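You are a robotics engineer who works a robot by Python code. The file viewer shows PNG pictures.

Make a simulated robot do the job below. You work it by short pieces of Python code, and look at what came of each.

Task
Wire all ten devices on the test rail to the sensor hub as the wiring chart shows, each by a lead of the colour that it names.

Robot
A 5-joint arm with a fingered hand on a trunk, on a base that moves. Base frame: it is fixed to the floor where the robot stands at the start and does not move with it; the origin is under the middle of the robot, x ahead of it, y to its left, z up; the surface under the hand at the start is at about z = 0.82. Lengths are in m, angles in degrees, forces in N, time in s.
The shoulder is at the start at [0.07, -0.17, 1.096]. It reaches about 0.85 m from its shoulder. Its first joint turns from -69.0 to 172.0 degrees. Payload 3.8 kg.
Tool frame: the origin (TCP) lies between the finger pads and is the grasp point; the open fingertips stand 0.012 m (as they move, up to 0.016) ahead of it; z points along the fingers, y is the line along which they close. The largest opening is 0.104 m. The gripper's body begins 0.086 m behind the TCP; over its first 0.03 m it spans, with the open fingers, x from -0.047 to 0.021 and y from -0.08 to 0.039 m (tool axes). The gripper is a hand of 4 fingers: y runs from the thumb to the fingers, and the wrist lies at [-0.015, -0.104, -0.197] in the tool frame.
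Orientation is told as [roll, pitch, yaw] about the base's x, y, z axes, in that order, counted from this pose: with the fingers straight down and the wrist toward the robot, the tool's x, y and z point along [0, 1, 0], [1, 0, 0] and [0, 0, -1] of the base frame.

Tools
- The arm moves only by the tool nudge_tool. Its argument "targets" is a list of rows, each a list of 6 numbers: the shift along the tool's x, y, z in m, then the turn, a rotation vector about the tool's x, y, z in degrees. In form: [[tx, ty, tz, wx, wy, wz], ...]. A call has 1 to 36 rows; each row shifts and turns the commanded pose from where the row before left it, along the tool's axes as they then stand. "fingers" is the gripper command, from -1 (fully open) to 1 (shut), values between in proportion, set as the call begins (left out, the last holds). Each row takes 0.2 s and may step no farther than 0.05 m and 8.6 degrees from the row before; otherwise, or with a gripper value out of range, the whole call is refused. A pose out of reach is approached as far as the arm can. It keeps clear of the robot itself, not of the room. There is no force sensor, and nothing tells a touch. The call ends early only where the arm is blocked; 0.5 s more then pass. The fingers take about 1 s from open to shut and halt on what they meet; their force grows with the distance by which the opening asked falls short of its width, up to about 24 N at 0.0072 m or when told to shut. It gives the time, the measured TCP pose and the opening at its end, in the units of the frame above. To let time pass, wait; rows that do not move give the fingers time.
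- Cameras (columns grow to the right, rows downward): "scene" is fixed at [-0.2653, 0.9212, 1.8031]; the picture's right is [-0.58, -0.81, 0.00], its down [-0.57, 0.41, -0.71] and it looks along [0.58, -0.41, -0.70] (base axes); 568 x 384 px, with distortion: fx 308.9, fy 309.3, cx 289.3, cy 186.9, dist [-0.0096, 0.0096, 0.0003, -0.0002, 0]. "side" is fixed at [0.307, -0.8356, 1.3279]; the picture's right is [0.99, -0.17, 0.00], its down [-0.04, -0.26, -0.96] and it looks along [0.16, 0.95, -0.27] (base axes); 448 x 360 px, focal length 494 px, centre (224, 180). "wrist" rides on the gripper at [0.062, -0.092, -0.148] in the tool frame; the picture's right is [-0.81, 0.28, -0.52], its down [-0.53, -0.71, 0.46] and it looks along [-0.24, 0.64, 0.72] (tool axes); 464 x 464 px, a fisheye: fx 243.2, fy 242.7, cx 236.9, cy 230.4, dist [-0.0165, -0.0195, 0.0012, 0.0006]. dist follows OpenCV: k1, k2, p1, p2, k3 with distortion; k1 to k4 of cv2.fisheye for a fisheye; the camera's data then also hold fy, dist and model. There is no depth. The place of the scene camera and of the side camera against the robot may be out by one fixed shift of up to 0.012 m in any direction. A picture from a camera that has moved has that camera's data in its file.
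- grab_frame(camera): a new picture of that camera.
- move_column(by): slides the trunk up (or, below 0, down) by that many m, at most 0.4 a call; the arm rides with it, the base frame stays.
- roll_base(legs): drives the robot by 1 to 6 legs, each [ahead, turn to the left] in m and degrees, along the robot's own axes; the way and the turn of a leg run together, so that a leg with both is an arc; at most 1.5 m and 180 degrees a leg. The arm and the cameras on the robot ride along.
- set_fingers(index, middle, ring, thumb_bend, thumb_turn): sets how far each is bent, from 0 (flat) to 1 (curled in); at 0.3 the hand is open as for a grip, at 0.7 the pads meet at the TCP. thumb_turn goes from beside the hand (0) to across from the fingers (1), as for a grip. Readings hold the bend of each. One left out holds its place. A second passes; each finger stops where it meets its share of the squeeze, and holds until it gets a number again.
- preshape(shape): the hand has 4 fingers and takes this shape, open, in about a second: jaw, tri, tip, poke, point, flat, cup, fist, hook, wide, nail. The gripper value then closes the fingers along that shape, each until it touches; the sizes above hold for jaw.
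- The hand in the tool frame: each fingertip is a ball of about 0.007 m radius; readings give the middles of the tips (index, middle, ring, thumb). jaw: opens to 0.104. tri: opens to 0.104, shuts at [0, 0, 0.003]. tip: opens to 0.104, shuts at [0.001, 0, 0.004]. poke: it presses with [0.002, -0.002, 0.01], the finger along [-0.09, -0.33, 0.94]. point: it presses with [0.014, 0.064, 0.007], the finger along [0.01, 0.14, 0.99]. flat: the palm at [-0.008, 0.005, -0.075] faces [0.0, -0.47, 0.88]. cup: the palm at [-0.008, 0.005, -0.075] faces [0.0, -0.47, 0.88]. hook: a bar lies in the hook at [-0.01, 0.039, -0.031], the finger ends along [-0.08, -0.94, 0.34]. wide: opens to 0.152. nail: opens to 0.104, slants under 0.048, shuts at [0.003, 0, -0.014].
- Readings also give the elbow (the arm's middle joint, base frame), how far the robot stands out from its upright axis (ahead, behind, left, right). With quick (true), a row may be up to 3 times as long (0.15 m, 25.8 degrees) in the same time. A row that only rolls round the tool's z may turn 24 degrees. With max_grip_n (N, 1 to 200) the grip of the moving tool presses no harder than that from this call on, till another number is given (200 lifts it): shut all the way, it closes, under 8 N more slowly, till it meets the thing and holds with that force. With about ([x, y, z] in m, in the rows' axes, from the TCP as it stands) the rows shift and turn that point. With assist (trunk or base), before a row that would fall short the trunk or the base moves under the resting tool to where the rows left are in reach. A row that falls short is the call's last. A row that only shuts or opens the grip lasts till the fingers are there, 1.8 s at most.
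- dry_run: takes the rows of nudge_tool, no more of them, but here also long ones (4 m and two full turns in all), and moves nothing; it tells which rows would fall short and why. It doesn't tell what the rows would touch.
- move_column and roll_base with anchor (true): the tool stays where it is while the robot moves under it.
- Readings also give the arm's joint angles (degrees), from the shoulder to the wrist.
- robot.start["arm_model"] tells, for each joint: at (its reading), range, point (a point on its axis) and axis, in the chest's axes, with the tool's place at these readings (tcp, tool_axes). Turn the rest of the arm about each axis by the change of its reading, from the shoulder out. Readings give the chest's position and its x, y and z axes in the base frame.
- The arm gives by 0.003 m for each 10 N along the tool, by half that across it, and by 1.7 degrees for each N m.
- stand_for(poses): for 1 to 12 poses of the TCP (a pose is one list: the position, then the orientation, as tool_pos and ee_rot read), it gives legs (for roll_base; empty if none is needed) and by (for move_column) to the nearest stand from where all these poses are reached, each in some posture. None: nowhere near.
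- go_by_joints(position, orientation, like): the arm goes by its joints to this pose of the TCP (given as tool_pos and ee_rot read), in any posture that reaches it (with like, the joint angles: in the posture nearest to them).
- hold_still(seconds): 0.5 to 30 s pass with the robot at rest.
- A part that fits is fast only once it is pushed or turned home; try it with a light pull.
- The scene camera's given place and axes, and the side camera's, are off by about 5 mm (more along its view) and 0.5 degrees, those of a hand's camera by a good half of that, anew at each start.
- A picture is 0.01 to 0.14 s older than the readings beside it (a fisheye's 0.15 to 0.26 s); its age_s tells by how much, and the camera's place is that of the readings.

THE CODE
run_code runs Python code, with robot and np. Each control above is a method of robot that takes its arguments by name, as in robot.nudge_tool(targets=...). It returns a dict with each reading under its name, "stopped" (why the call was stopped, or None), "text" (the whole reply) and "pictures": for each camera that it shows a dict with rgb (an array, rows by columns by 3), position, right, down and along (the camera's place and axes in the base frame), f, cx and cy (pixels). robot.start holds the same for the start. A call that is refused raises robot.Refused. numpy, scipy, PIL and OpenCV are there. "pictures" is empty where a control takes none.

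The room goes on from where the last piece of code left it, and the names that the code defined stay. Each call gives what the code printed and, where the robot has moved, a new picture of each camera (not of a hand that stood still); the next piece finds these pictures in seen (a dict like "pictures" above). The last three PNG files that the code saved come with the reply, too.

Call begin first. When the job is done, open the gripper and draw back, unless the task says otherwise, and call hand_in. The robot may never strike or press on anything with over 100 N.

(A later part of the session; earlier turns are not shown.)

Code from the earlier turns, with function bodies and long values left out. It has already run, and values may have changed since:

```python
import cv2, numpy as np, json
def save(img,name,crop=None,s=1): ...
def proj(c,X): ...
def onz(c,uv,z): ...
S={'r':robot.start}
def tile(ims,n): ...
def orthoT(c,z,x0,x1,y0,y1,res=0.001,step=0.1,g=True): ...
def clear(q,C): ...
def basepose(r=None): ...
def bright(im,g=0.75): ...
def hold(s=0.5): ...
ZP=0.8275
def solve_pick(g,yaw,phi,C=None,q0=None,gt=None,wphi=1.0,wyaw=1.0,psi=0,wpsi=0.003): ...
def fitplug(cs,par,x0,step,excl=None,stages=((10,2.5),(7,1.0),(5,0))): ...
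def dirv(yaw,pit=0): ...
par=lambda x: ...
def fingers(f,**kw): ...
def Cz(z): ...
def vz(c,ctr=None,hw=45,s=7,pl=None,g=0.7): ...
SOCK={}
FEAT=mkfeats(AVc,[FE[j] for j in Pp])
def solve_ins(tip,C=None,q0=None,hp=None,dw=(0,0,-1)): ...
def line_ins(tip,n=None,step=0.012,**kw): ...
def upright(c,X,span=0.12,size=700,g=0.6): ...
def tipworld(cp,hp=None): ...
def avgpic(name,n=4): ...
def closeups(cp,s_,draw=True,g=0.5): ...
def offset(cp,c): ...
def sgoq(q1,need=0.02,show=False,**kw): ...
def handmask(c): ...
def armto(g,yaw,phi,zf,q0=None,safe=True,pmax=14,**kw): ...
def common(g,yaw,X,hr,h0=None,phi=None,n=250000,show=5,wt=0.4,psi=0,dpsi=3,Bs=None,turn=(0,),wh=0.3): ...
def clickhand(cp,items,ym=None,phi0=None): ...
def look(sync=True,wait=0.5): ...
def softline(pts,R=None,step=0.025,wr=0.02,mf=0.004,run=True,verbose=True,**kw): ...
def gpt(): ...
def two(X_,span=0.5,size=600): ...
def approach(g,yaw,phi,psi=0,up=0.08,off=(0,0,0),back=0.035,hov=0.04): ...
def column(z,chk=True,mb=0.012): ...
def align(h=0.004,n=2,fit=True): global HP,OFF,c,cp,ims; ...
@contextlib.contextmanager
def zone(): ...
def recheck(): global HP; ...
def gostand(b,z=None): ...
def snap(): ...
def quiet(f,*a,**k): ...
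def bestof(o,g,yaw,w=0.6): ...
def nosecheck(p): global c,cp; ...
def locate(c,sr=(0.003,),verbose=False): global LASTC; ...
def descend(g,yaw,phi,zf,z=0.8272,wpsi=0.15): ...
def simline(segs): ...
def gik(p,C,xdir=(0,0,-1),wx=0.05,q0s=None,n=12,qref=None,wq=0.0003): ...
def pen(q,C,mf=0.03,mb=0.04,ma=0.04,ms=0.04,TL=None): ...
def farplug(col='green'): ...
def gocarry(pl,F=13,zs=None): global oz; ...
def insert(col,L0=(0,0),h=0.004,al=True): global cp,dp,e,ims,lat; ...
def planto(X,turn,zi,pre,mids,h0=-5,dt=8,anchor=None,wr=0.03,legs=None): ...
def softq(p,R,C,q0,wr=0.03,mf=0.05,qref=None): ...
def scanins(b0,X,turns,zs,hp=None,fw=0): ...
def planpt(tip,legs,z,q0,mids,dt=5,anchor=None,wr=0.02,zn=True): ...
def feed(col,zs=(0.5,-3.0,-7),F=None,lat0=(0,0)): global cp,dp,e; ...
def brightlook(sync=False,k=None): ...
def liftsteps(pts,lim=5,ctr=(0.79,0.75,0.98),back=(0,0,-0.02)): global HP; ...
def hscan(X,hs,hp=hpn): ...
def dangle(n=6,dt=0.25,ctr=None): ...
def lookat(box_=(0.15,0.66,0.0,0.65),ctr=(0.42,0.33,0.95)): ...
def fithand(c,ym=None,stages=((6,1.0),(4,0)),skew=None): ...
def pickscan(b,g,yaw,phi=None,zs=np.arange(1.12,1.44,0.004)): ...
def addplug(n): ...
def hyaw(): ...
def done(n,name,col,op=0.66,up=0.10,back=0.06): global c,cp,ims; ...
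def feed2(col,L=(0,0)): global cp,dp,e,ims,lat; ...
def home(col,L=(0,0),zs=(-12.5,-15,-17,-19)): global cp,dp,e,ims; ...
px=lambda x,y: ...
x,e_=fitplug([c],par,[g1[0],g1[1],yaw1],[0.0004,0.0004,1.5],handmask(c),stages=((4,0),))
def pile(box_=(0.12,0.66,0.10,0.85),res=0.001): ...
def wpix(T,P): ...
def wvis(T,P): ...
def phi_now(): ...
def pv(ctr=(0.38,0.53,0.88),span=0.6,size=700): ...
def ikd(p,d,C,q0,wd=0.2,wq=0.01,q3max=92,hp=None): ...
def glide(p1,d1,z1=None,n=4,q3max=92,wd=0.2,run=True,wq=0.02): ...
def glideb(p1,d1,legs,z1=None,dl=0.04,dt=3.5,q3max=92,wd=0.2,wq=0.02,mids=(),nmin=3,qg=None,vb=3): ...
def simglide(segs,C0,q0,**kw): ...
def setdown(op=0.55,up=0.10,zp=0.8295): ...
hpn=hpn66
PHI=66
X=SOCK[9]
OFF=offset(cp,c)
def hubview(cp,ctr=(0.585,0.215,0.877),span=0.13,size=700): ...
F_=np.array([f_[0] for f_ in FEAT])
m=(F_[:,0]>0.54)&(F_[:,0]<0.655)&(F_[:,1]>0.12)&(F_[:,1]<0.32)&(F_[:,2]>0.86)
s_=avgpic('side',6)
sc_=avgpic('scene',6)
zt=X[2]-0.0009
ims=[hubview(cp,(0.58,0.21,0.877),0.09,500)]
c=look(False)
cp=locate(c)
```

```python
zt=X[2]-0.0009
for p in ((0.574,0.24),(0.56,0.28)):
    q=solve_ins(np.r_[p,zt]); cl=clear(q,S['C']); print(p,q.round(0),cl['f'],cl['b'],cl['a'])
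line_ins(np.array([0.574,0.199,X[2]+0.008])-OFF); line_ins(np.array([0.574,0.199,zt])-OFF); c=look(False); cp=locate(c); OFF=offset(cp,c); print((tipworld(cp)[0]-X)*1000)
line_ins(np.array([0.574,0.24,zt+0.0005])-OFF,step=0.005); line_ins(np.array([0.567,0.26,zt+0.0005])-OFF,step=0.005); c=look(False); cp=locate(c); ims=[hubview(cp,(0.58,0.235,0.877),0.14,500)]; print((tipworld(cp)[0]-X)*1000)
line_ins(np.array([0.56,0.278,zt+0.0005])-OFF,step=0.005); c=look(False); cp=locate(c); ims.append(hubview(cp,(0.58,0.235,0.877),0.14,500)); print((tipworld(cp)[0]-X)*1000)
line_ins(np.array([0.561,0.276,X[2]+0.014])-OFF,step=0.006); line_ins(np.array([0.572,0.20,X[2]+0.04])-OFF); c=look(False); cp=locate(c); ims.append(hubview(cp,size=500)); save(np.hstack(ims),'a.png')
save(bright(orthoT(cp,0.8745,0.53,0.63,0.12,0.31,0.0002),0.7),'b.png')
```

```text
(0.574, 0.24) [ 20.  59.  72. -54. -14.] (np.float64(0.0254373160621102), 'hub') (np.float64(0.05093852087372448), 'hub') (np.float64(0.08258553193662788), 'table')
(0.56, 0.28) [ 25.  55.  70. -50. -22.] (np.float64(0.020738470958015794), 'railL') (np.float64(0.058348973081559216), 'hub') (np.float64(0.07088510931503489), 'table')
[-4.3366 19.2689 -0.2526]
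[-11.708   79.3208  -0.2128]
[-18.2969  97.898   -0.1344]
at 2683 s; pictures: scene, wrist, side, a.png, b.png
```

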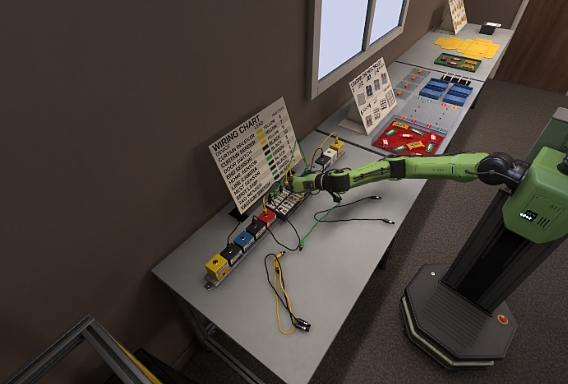

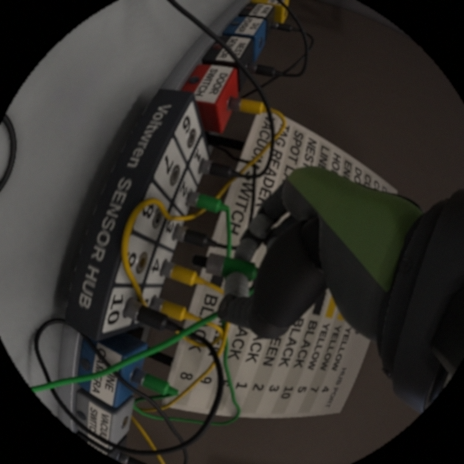

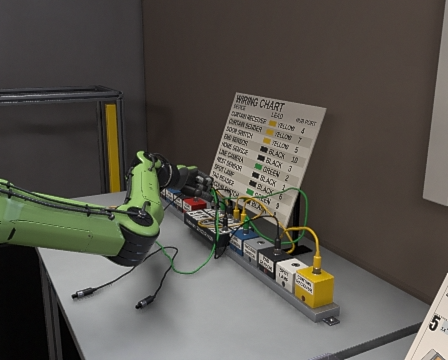

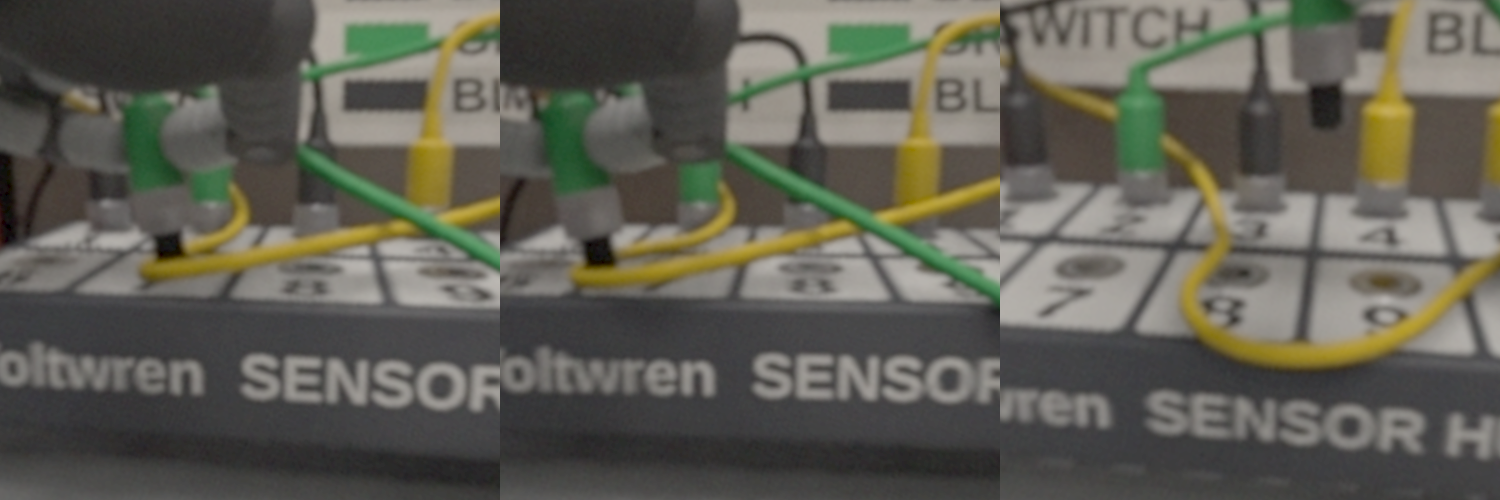

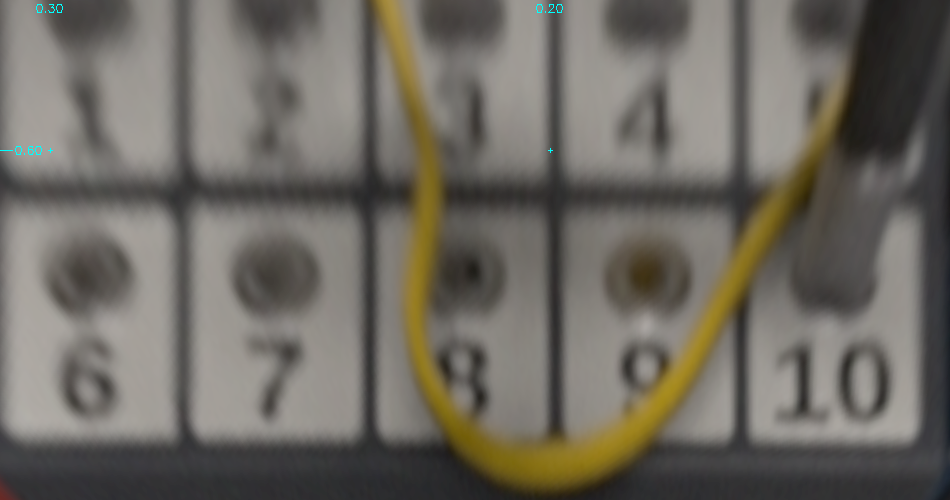

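```python
line_ins(X+[-0.012,0.008,0.035]-OFF); c=look(); cp=locate(c); s_=avgpic('side',6); vs,ims_=closeups(cp,s_); save(tile(ims_,2),'a.png'); print(S['r']['opening'],S['r']['fingertips'])
```

```text
0.006 [[0.0039, 0.0103, -0.0119], [-0.0081, -0.0024, -0.059], [-0.024, -0.0044, -0.0658], [0.0024, -0.0141, -0.0141]]
at 2684 s; pictures: scene, wrist, side, a.png
```

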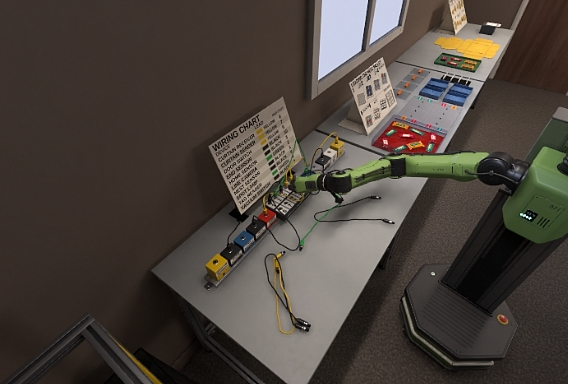

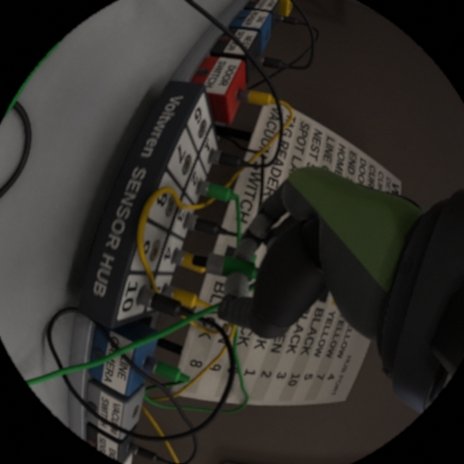

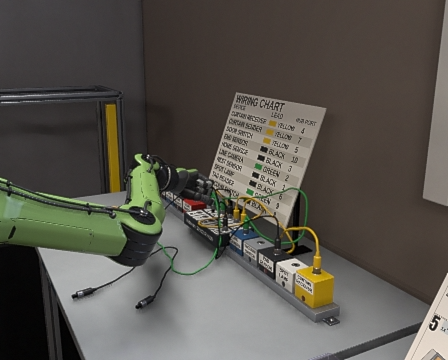

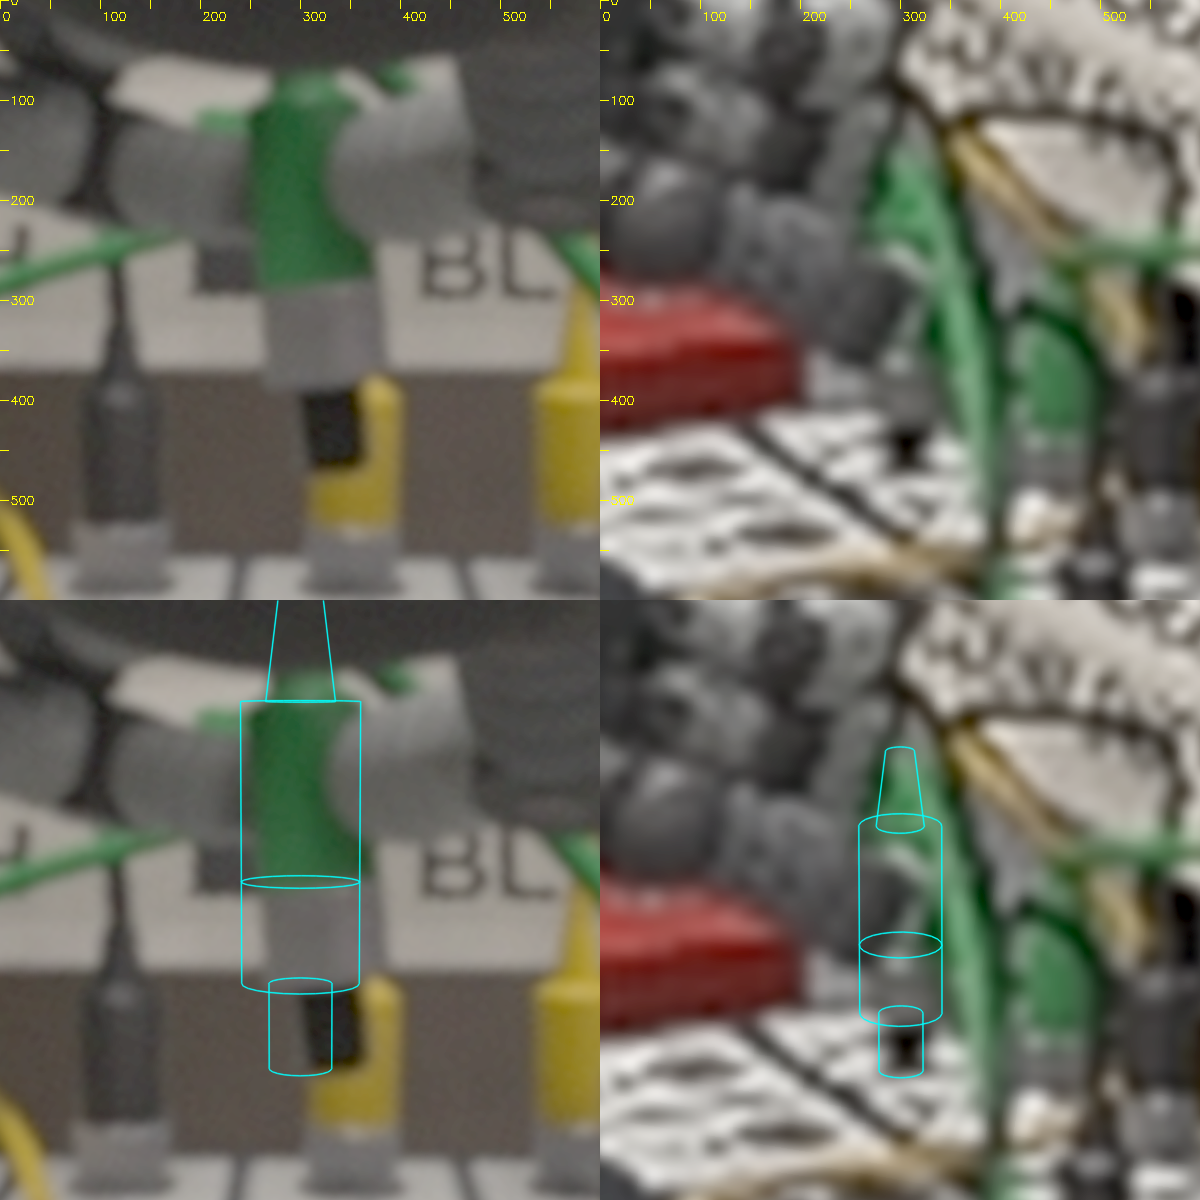

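```python
HP=clickhand(cp,[(vs[0],np.array([336,464]),(310,190),0.0003),(vs[1],np.array([307,467]),(305,240),0.0005)]); OFF=offset(cp,c)
vs,ims_=closeups(cp,s_); save(np.hstack(ims_[2:]),'a.png'); print(OFF*1000,tipworld(cp)); print([hold()['opening'] for k in range(2)])
scanins(basepose(),X,(0,),(1.06,1.09,1.12,1.15))
```

```text
tip [ 0.0321 -0.0059  0.0012] phi 63.2 skew -5.4 pinch at s=0.0350 y=-0.0026 z=-0.0145 res [-0.5 -0.2  0.1  0.4  0.8 -0.1 -0.8 -2.2 -0.1  0. ]
[-0.1711 -0.0816 -1.2004] (array([0.5659, 0.1839, 0.9085]), array([-0.0291, -0.09  , -0.9955]))
[0.006, 0.006]
0 1.06 h -33 dh -2.3 [ 14.  69.  80. -69.   3.] f 0.0075 plug10 b 0.042 a 0.062
0 1.09 h -30 dh -3.8 [  8.  69.  80. -64.   7.] f 0.0061 plug10 b 0.042 a 0.089
0 1.12 h -25 dh -6.2 [  1.  71.  80. -56.  13.] f 0.0034 plug10 b 0.043 a 0.116
at 2685 s; pictures: scene, wrist, side, a.png
```

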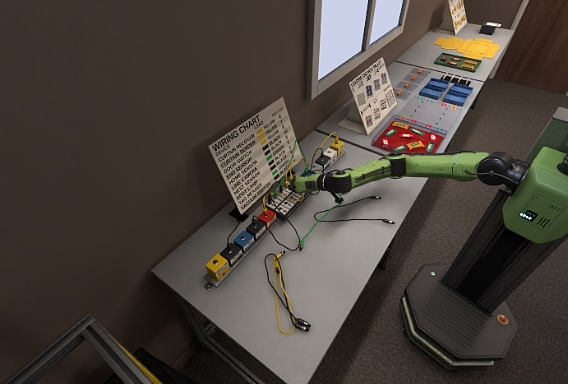

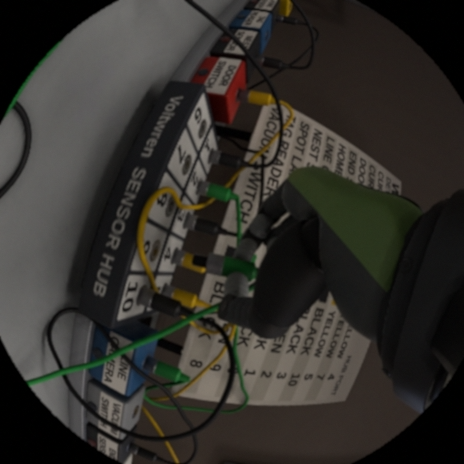

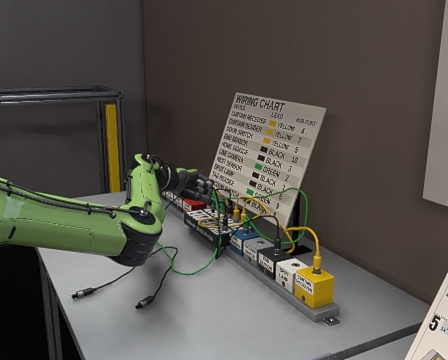

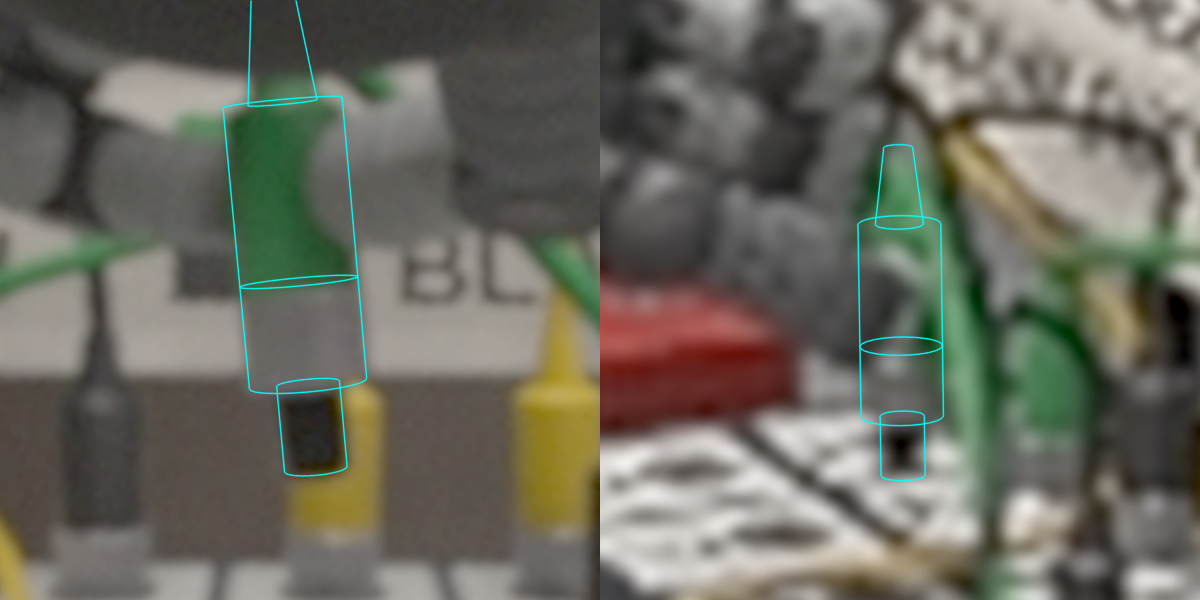

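```python
for k in range(2):
    line_ins(X+[-0.012,0.008,0.055]-OFF); column(S['C'][2,3]-0.025,False)
c=look(); cp=locate(c); OFF=offset(cp,c)
line_ins(X+[0,0,0.012]-OFF); c=look(False); cp=locate(c); e=align(0.004,3,fit=False); im=nosecheck((0,0,1.5)); save(np.vstack([cv2.resize(np.hstack(ims),(900,300)),im]),'a.png'); print(hyaw(),S['r']['opening'])
```

```text
tip err [ 0.3 -0.1  3.7] d [ 0.002 -0.    -1.   ] OFF [-1.   0.1 -1.3]
hand [ 0.6 -0.3  1.8]
wrist right [-0.02 -1.  ]; side right [ 0.89 -0.46]; -30.65887388871491 0.006
at 2693 s; pictures: scene, wrist, side, a.png
```

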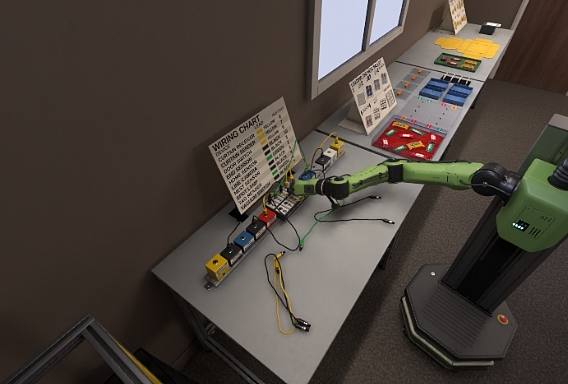

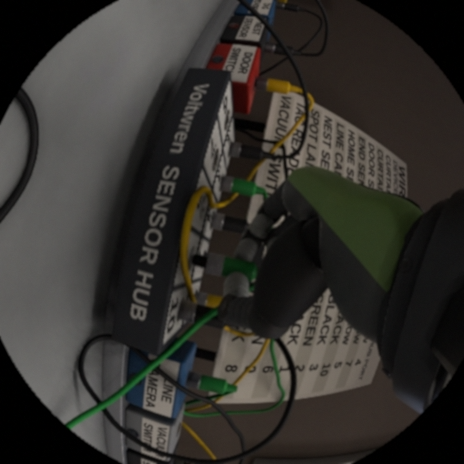

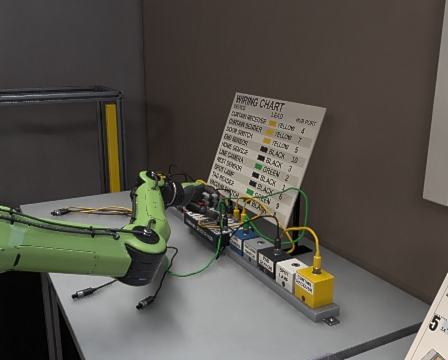

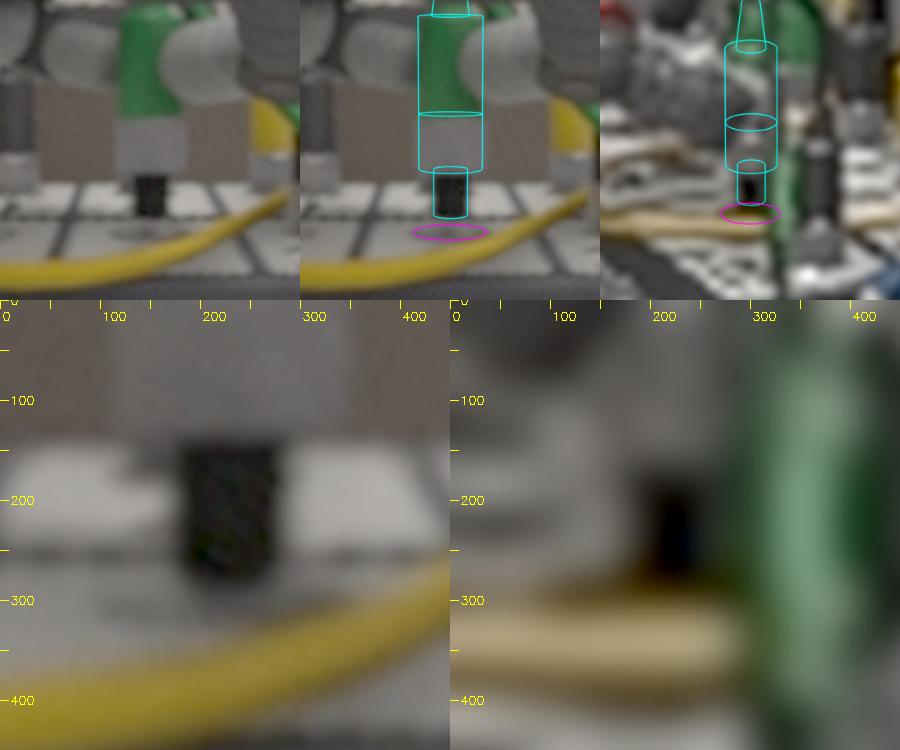

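```python
L=(-0.3,0.3); feed2('green',L)
```

```text
in (np.float64(-0.3), np.float64(0.3), 0.5) hand [0.1 0.3 0.5] depth 0.6 open 0.006 [0.0039, 0.0103, -0.0119] [0.0024, -0.0141, -0.0141]
in (np.float64(-0.3), np.float64(0.3), -3) hand [ 0.4  0.5 -2.6] depth 3.1 open 0.0068 [0.003, 0.0099, -0.0124] [0.0023, -0.014, -0.0158]
in (-0.9, -0.2, -6.5) hand [-1.3  0.1 -5.3] depth 5.7 open 0.0068 [0.003, 0.0099, -0.0124] [0.0023, -0.014, -0.0158]
in (-0.7, -0.5, -9.5) hand [-1.3  0.  -6.6] depth 6.3 open 0.0069 [0.003, 0.0099, -0.0124] [0.001, -0.0135, -0.0154]
at 2697 s; pictures: scene, wrist, side, a.png
```

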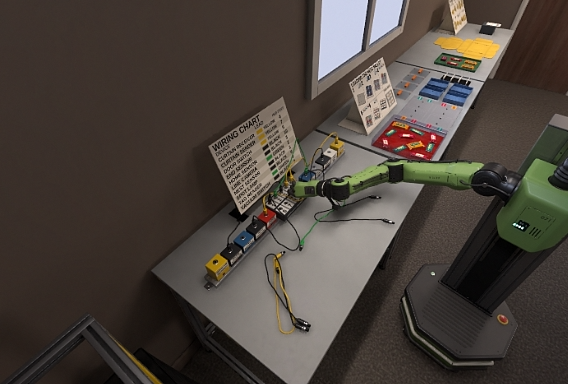

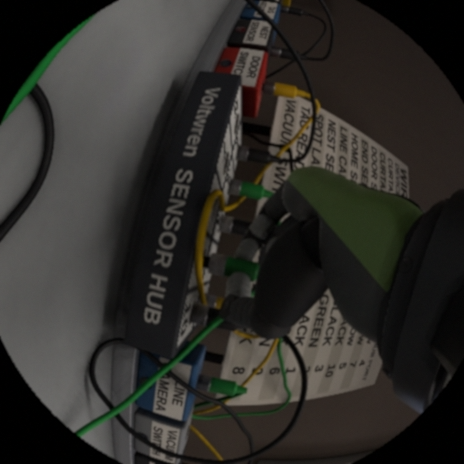

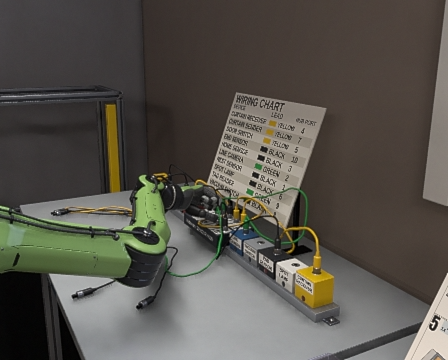

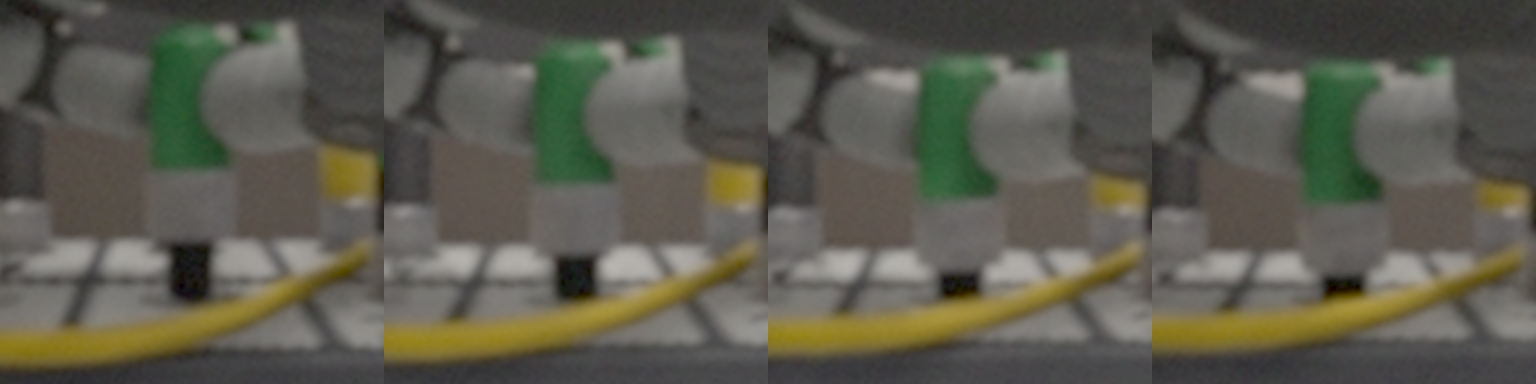

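```python
home('green',L)
```

```text
push (-0.3, -0.7, -12.5) hand [-1.4  0.2 -7.9] depth 7.1 open 0.0068 [0.003, 0.0099, -0.0124] [0.0011, -0.0137, -0.0153]
push (0.3, -0.6, -15) hand [-1.3  0.4 -9.4] depth 7.8 open 0.0068 [0.003, 0.0099, -0.0124] [0.0003, -0.0122, -0.0149]
push (0.9, -0.7, -17) hand [ -0.2   0.7 -12.8] depth 10.9 open 0.0068 [0.003, 0.0099, -0.0124] [0.0003, -0.0122, -0.0149]
at 2701 s; pictures: scene, wrist, side, a.png
```

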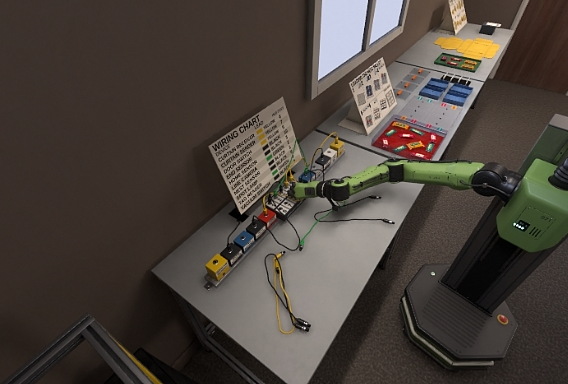

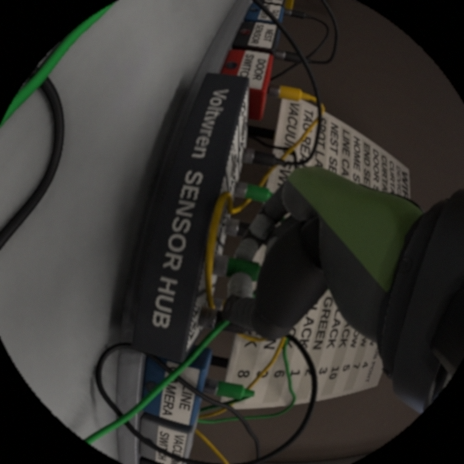

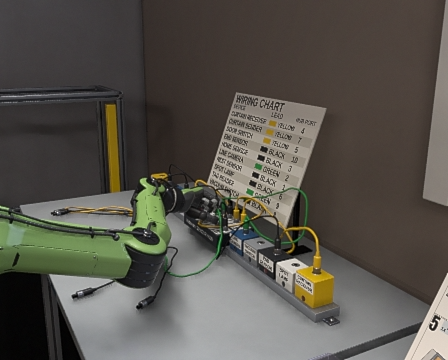

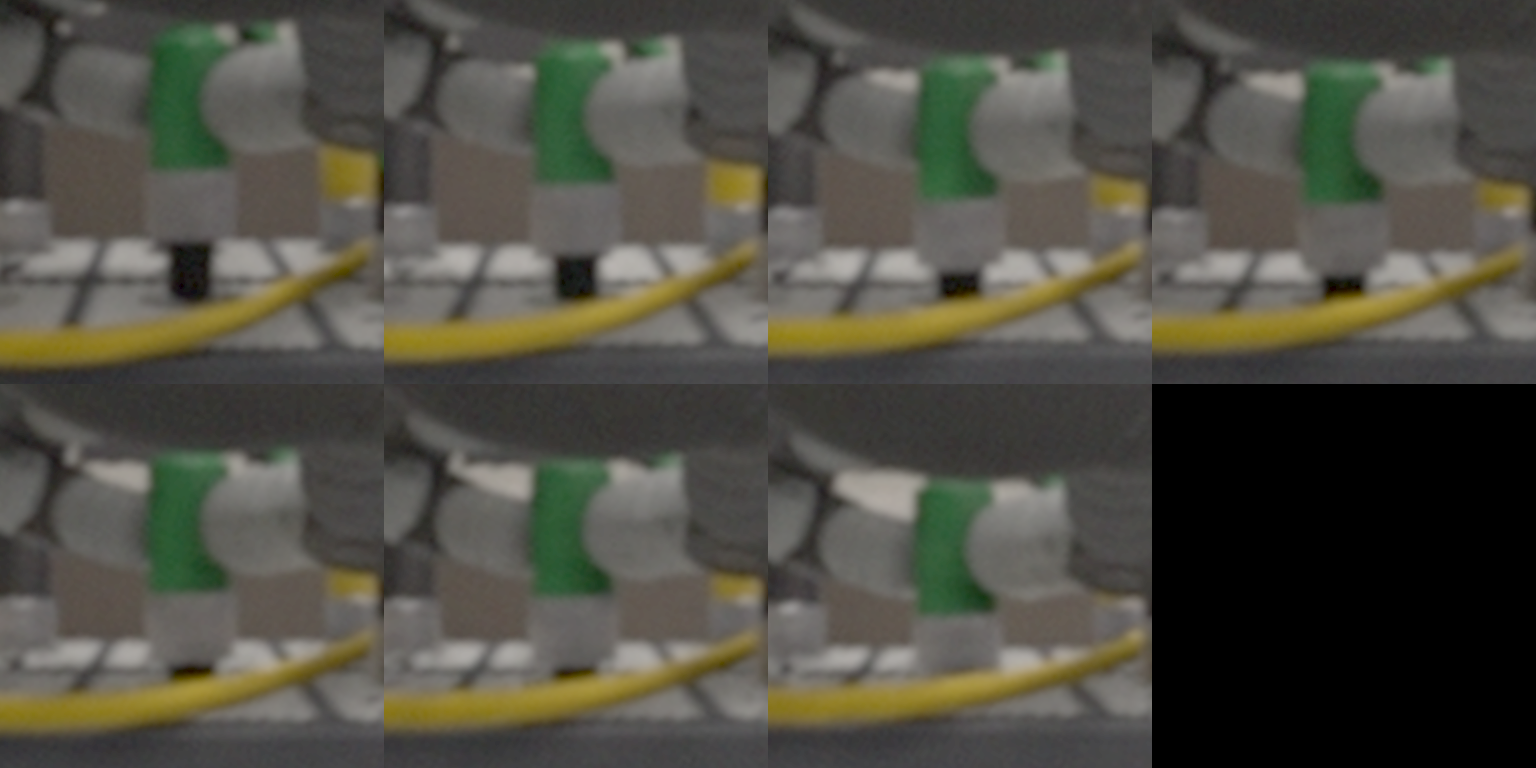

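```python
done(9,'green G','green',op=0.64,up=0.14,back=0.06); save(pile((0.12,0.66,-0.1,0.75)),'b.png')
```

```text
pull (0, 0, np.float64(-9.4)) hand [ -0.2   0.2 -10.7] depth 10.9 open 0.0063 [0.0035, 0.01, -0.0131] [0.0016, -0.0143, -0.0147]
open 0.0194 tips [[0.003, 0.0171, -0.013], [-0.0085, -0.0041, -0.0479]] [0.0022, -0.0174, -0.0149]
depth open 10.6
softline end [ 16.  65.  89. -77.  -0.] [0.527 0.212 0.916] x [-0.37  0.31 -0.88] z [ 0.78 -0.41 -0.48] clear 0.059 self 0.259 f 0.037
final depth 11.3
at 2711 s; pictures: scene, wrist, side, a.png, b.png
```

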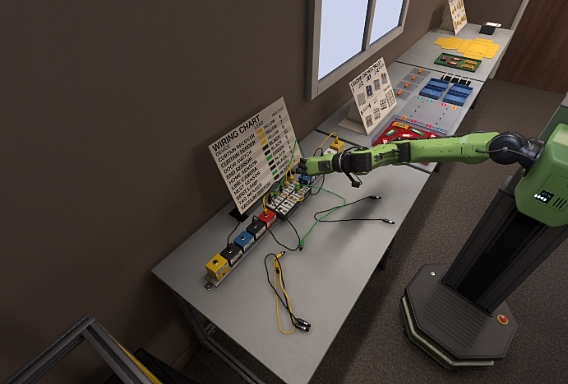

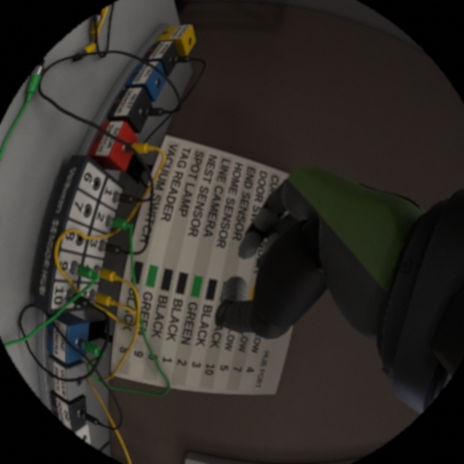

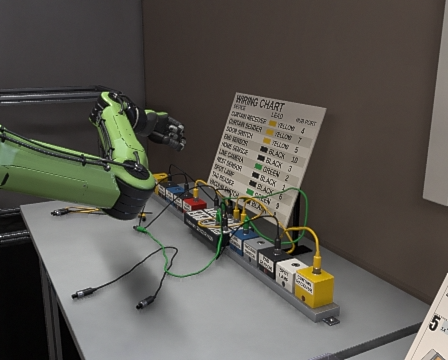

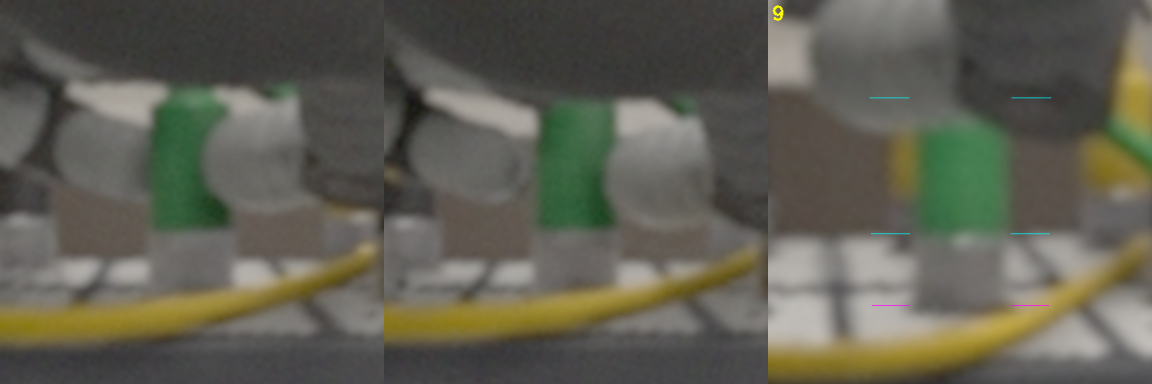

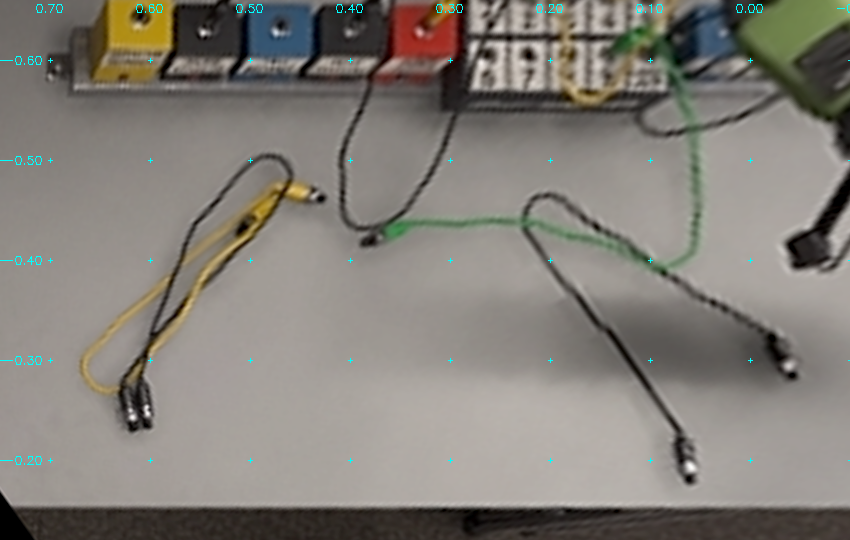

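```python
g=np.array([0.43,0.355,ZP]); yaw=113; X=SOCK['TAG']; HP=hpn
o=quiet(common,g,yaw,X,(-6,8),0,wt=0.25,turn=(0,-10,-20,-30,10),n=200000,dpsi=2,show=30); b=bestof(o,g,yaw,w=1.0)
save(two((0.46,0.36,0.85),0.25,700),'a.png')
```

```text
base [-0.14  0.39 52.82  1.31] psi -0.3 [-46.  66.  91.  -3. 104.] | turn 0 z 1.32 h 1 dh 0.9 [ -4.  43.  77.  -3. -26.] s -32.3 sens 1.8
base [-0.2   0.31 61.64  1.3 ] psi -0.6 [-44.  71.  85.  -2. 114.] | turn 0 z 1.32 h -1 dh -0.3 [  8.  44.  58.  -0. -26.] s -32.6 sens 2.1
base [-0.14  0.39 52.82  1.31] psi -0.3 [-46.  66.  91.  -3. 104.] | turn 0 z 1.36 h 1 dh 0.9 [ -1.  38.  68.   3. -32.] s -32.2 sens 1.8
at 2711 s; pictures: a.png
```

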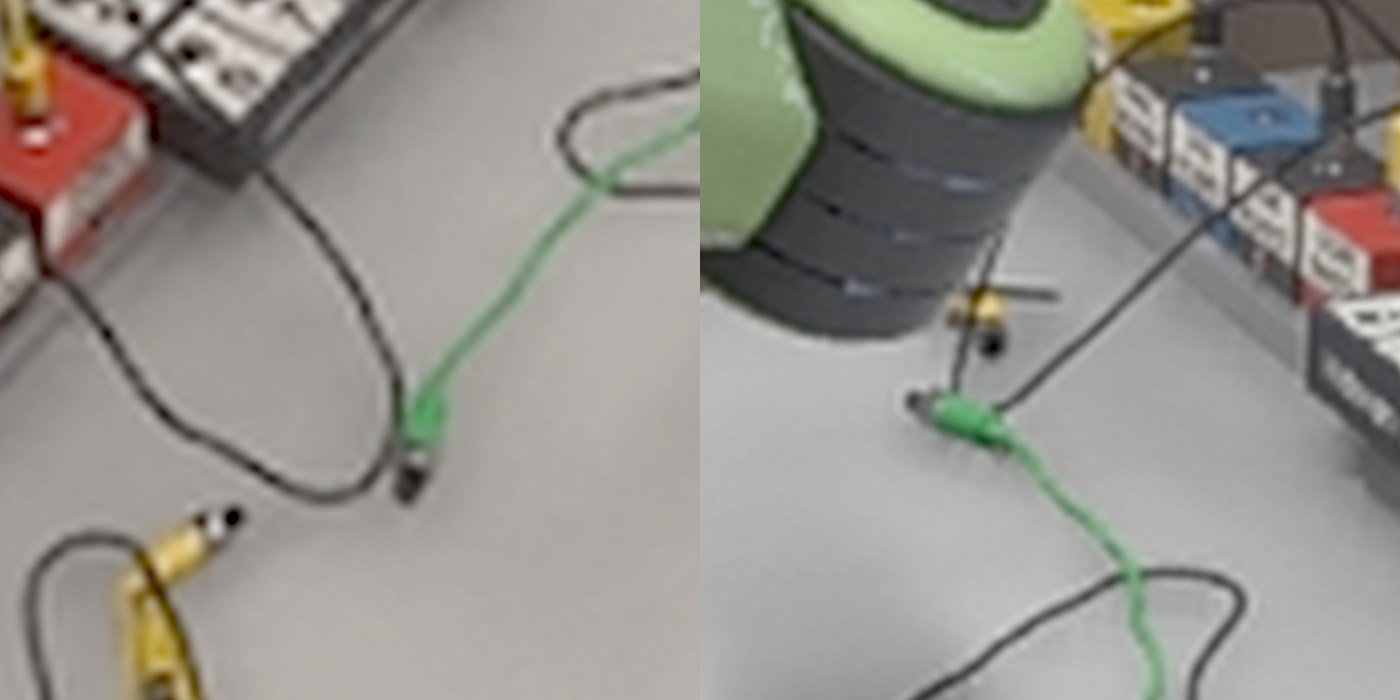

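```python
o=quiet(common,g,yaw,X,(-6,8),0,wt=0.1,turn=(0,-10,-20,-30,-40,10),n=300000,dpsi=2,show=300)
m=(o[:,17]<-22)&(np.abs(o[:,8])>18); print(m.sum()); b=bestof(o[m][:25],g,yaw,w=1.0)
```

```text
3
base [-0.06  0.33 48.89  1.26] psi -0.0 [-47.  70. 119. -27. 105.] | turn 0 z 1.28 h 1 dh -1.4 [ -2.  31.  99. -24. -40.] s -33.7 sens 2.0
base [-0.05  0.33 50.02  1.27] psi 0.2 [-47.  65. 117. -26. 101.] | turn 0 z 1.28 h 3 dh -1.3 [ -5.  34. 100. -22. -37.] s -33.1 sens 1.6
base [-0.06  0.33 48.89  1.26] psi -0.0 [-47.  70. 119. -27. 105.] | turn 0 z 1.24 h -1 dh -2.2 [ -2.  34. 106. -32. -37.] s -33.2 sens 2.0
at 2711 s; pictures: none, as the robot has not moved
```

```python
p=gpt(); softline([p+[-0.08,0.02,0.03]],step=0.03)
b=o[m][0] if False else b
bb=np.r_[-0.062,0.33,49.0,1.26,0,b[5:10]]
with zone(): gostand(bb)
fingers(0.5); pickscan(basepose(),g,yaw)
with zone(): zf=approach(g,yaw,PHI,0,back=0.02,hov=0.09,up=0.13)
c=look(); save(upright(c,np.array([0.44,0.36,0.84]),0.2,800,0.7)['rgb'],'a.png')
```

```text
softline end [ 26.  59. 108. -95. -10.] [0.421 0.247 1.116] x [-0.44  0.3  -0.85] z [ 0.8  -0.31 -0.52] clear 0.179 self 0.247 f 0.251
legs [[0.0, -10.409], [0.5, 0.0], [0.0, -22.102]] clear 0.094 free 0.050 end [-0.0607  0.3318 49.    ]
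t 2725.1 stop None tcp [0.4246 0.3642 1.0163] open 0.0187 q [-47.6  69.7 118.4 -26.5 104.3] chest [-0.0626  0.3316  1.4618] hd 49.02
open 0.025 tips [[0.0028, 0.02, -0.0138], [-0.0081, -0.0038, -0.0474]] [0.002, -0.0205, -0.0148]
[-0.06  0.33 49.04  1.46] z 1.264 psi -0.4 [-47.  68. 116. -25. 103.] jm 19
z 1.264 psi -0.4 [-47.  68. 116. -25. 103.]
at 2729 s; pictures: scene, wrist, side, a.png
```

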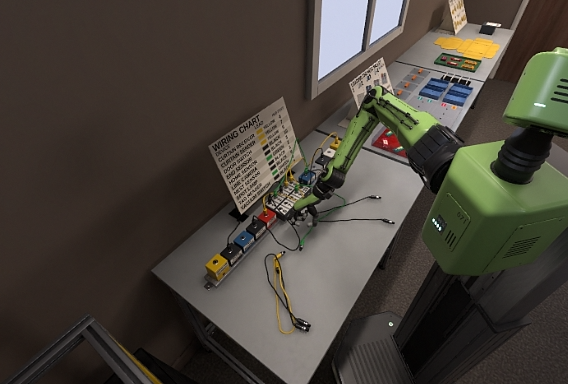

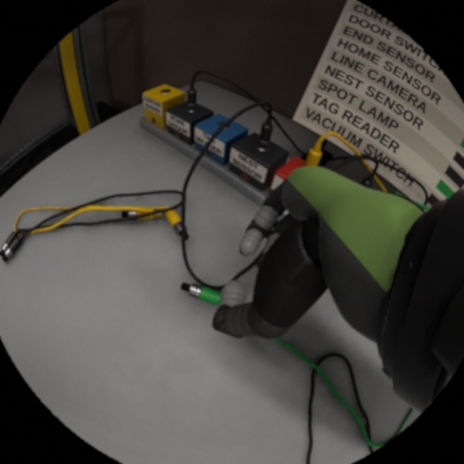

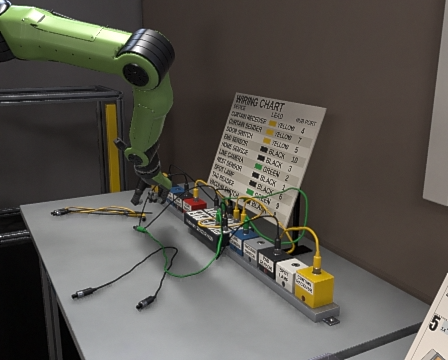

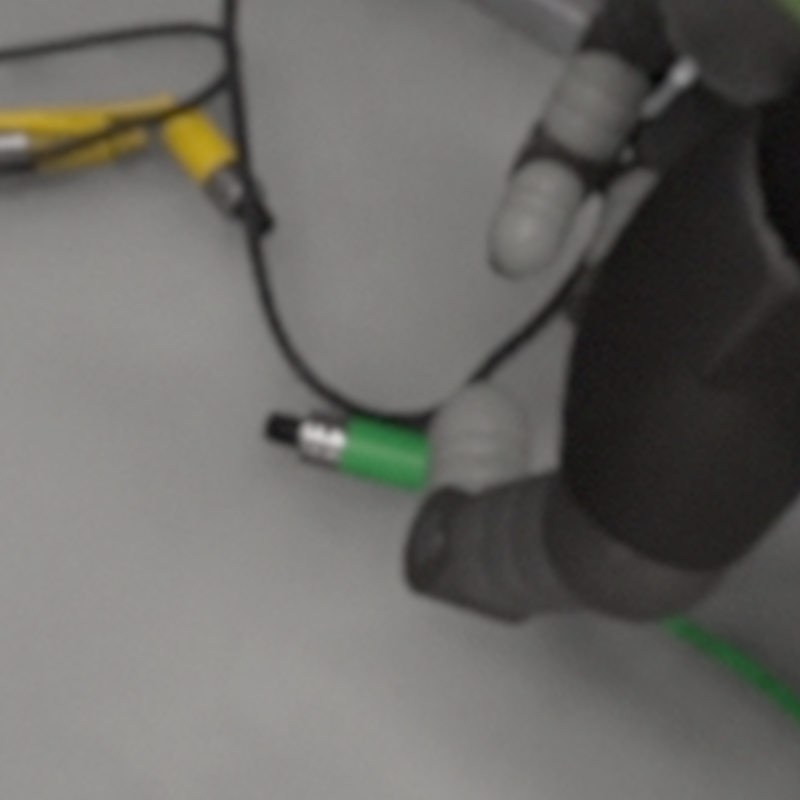

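```python
armto(g-0.04*dirv(yaw),yaw,PHI,zf,pmax=25); column(zf+0.045,False); c=look()
n0=onz(c,proj(c,[0.42,0.385,ZP]),ZP)
x,e_=fitplug([c],par,[0.43,0.355,113],[0.0004,0.0004,1.5],handmask(c)); print(x,e_,S['q'].round(0))
save(vz(c,proj(c,[x[0],x[1],ZP]),60,6,par(x)),'p.png')
```

```text
Traceback (most recent call last):
  File "code409", line 1, in <module>
    armto(g-0.04*dirv(yaw),yaw,PHI,zf,pmax=25); column(zf+0.045,False); c=look()
    ~~~~~^^^^^^^^^^^^^^^^^^^^^^^^^^^^^^^^^^^^^
  File "code62", line 53, in armto
    if cst>1 or abs(e[0])>pmax: raise Abort('armto q %s e %s cost %.2f'%(q.round(1),e.round(1),cst))
                                ^^^^^^^^^^^^^^^^^^^^^^^^^^^^^^^^^^^^^^^^^^^^^^^^^^^^^^^^^^^^^^^^^^^^
Abort: armto q [-57.6  87.8 117.4 -32.4 124. ] e [ 7.8  8.7 -5.1] cost 4.88
at 2729 s; pictures: none, as the robot has not moved
```

```python
for bk in (0,0.015,0.03,0.045):
    print('back',bk)
    for z in (1.22,1.26,1.30,1.34,1.38):
        q,T,e,cs=solve_pick(g-bk*dirv(yaw),yaw,PHI,C=Cz(z),q0=S['q'],wpsi=0.15); print('   ',z,q.round(0),e.round(1))
```

```text
back 0
    1.22 [-52.  86. 130. -50. 121.] [ 1.5 10.8 -7.2]
    1.26 [-48.  71. 117. -25. 106.] [0.7 0.1 0. ]
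    1.3 [-41.  53. 110. -21.  86.] [-5.9 -0.1 -0.6]
    1.34 [-36.  42. 102. -15.  75.] [-9.   0.4 -1.4]
    1.38 [-32.  35.  93.  -9.  67.] [-10.9   1.   -2.2]
back 0.015
    1.22 [-53.  87. 131. -55. 121.] [ 0.7 14.5 -9.9]
    1.26 [-53.  81. 116. -23. 116.] [ 5.7  1.4 -0.3]
    1.3 [-43.  57. 109. -19.  90.] [-4.2 -0.1 -0.4]
    1.34 [-38.  45. 101. -13.  78.] [-8.2  0.3 -1.2]
    1.38 [-33.  37.  91.  -7.  69.] [-10.6   0.9  -2.1]
back 0.03
    1.22 [-54.  87. 131. -60. 121.] [  0.   17.9 -12.4]
    1.26 [-56.  86. 118. -32. 122.] [ 6.9  7.3 -3.8]
    1.3 [-45.  61. 107. -16.  95.] [-2.3 -0.1 -0.2]
    1.34 [-39.  48.  99. -11.  81.] [-7.3  0.2 -1. ]
    1.38 [-34.  39.  90.  -5.  71.] [-10.3   0.8  -2. ]
back 0.045
    1.22 [-55.  88. 131. -64. 122.] [ -0.6  21.  -14.8]
    1.26 [-57.  86. 120. -40. 122.] [ 5.6 12.2 -7.2]
    1.3 [-48.  65. 106. -14.  99.] [-0.1 -0.  -0. ]
    1.34 [-40.  50.  98.  -9.  83.] [-6.4  0.1 -0.9]
    1.38 [-35.  41.  88.  -3.  73.] [-9.9  0.7 -1.8]
at 2729 s; pictures: none, as the robot has not moved
```

```python
zf=1.274
for bk in (0,0.01,0.02,0.03,0.04):
    q,T,e,cs=solve_pick(g-bk*dirv(yaw),yaw,PHI,C=Cz(zf),q0=S['q'],wpsi=0.15); print(bk,q.round(0),e.round(1))
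q,T,e,cs=solve_pick(g-0.035*dirv(yaw),yaw,PHI,C=Cz(zf),q0=S['q'],wpsi=0.15); sgoq(q,0.03); column(zf+0.045,False); c=look()
x,e_=fitplug([c],par,[0.43,0.355,113],[0.0004,0.0004,1.5],handmask(c)); print(x,e_,S['q'].round(0))
save(vz(c,proj(c,[x[0],x[1],ZP]),60,6,par(x)),'p.png')
```

```text
0 [-45.  63. 115. -24.  97.] [-2.4 -0.2 -0.1]
0.01 [-47.  67. 114. -22. 101.] [-0.4 -0.  -0. ]
0.02 [-49.  71. 113. -21. 106.] [1.9 0.2 0.1]
0.03 [-52.  76. 112. -19. 112.] [4.7 0.6 0.1]
0.04 [-56.  83. 110. -17. 119.] [8.5 1.4 0. ]
[  0.4308   0.3548 113.9941] 9.974289863471848 [-54.  79. 111. -18. 115.]
at 2731 s; pictures: scene, wrist, side, p.png
```

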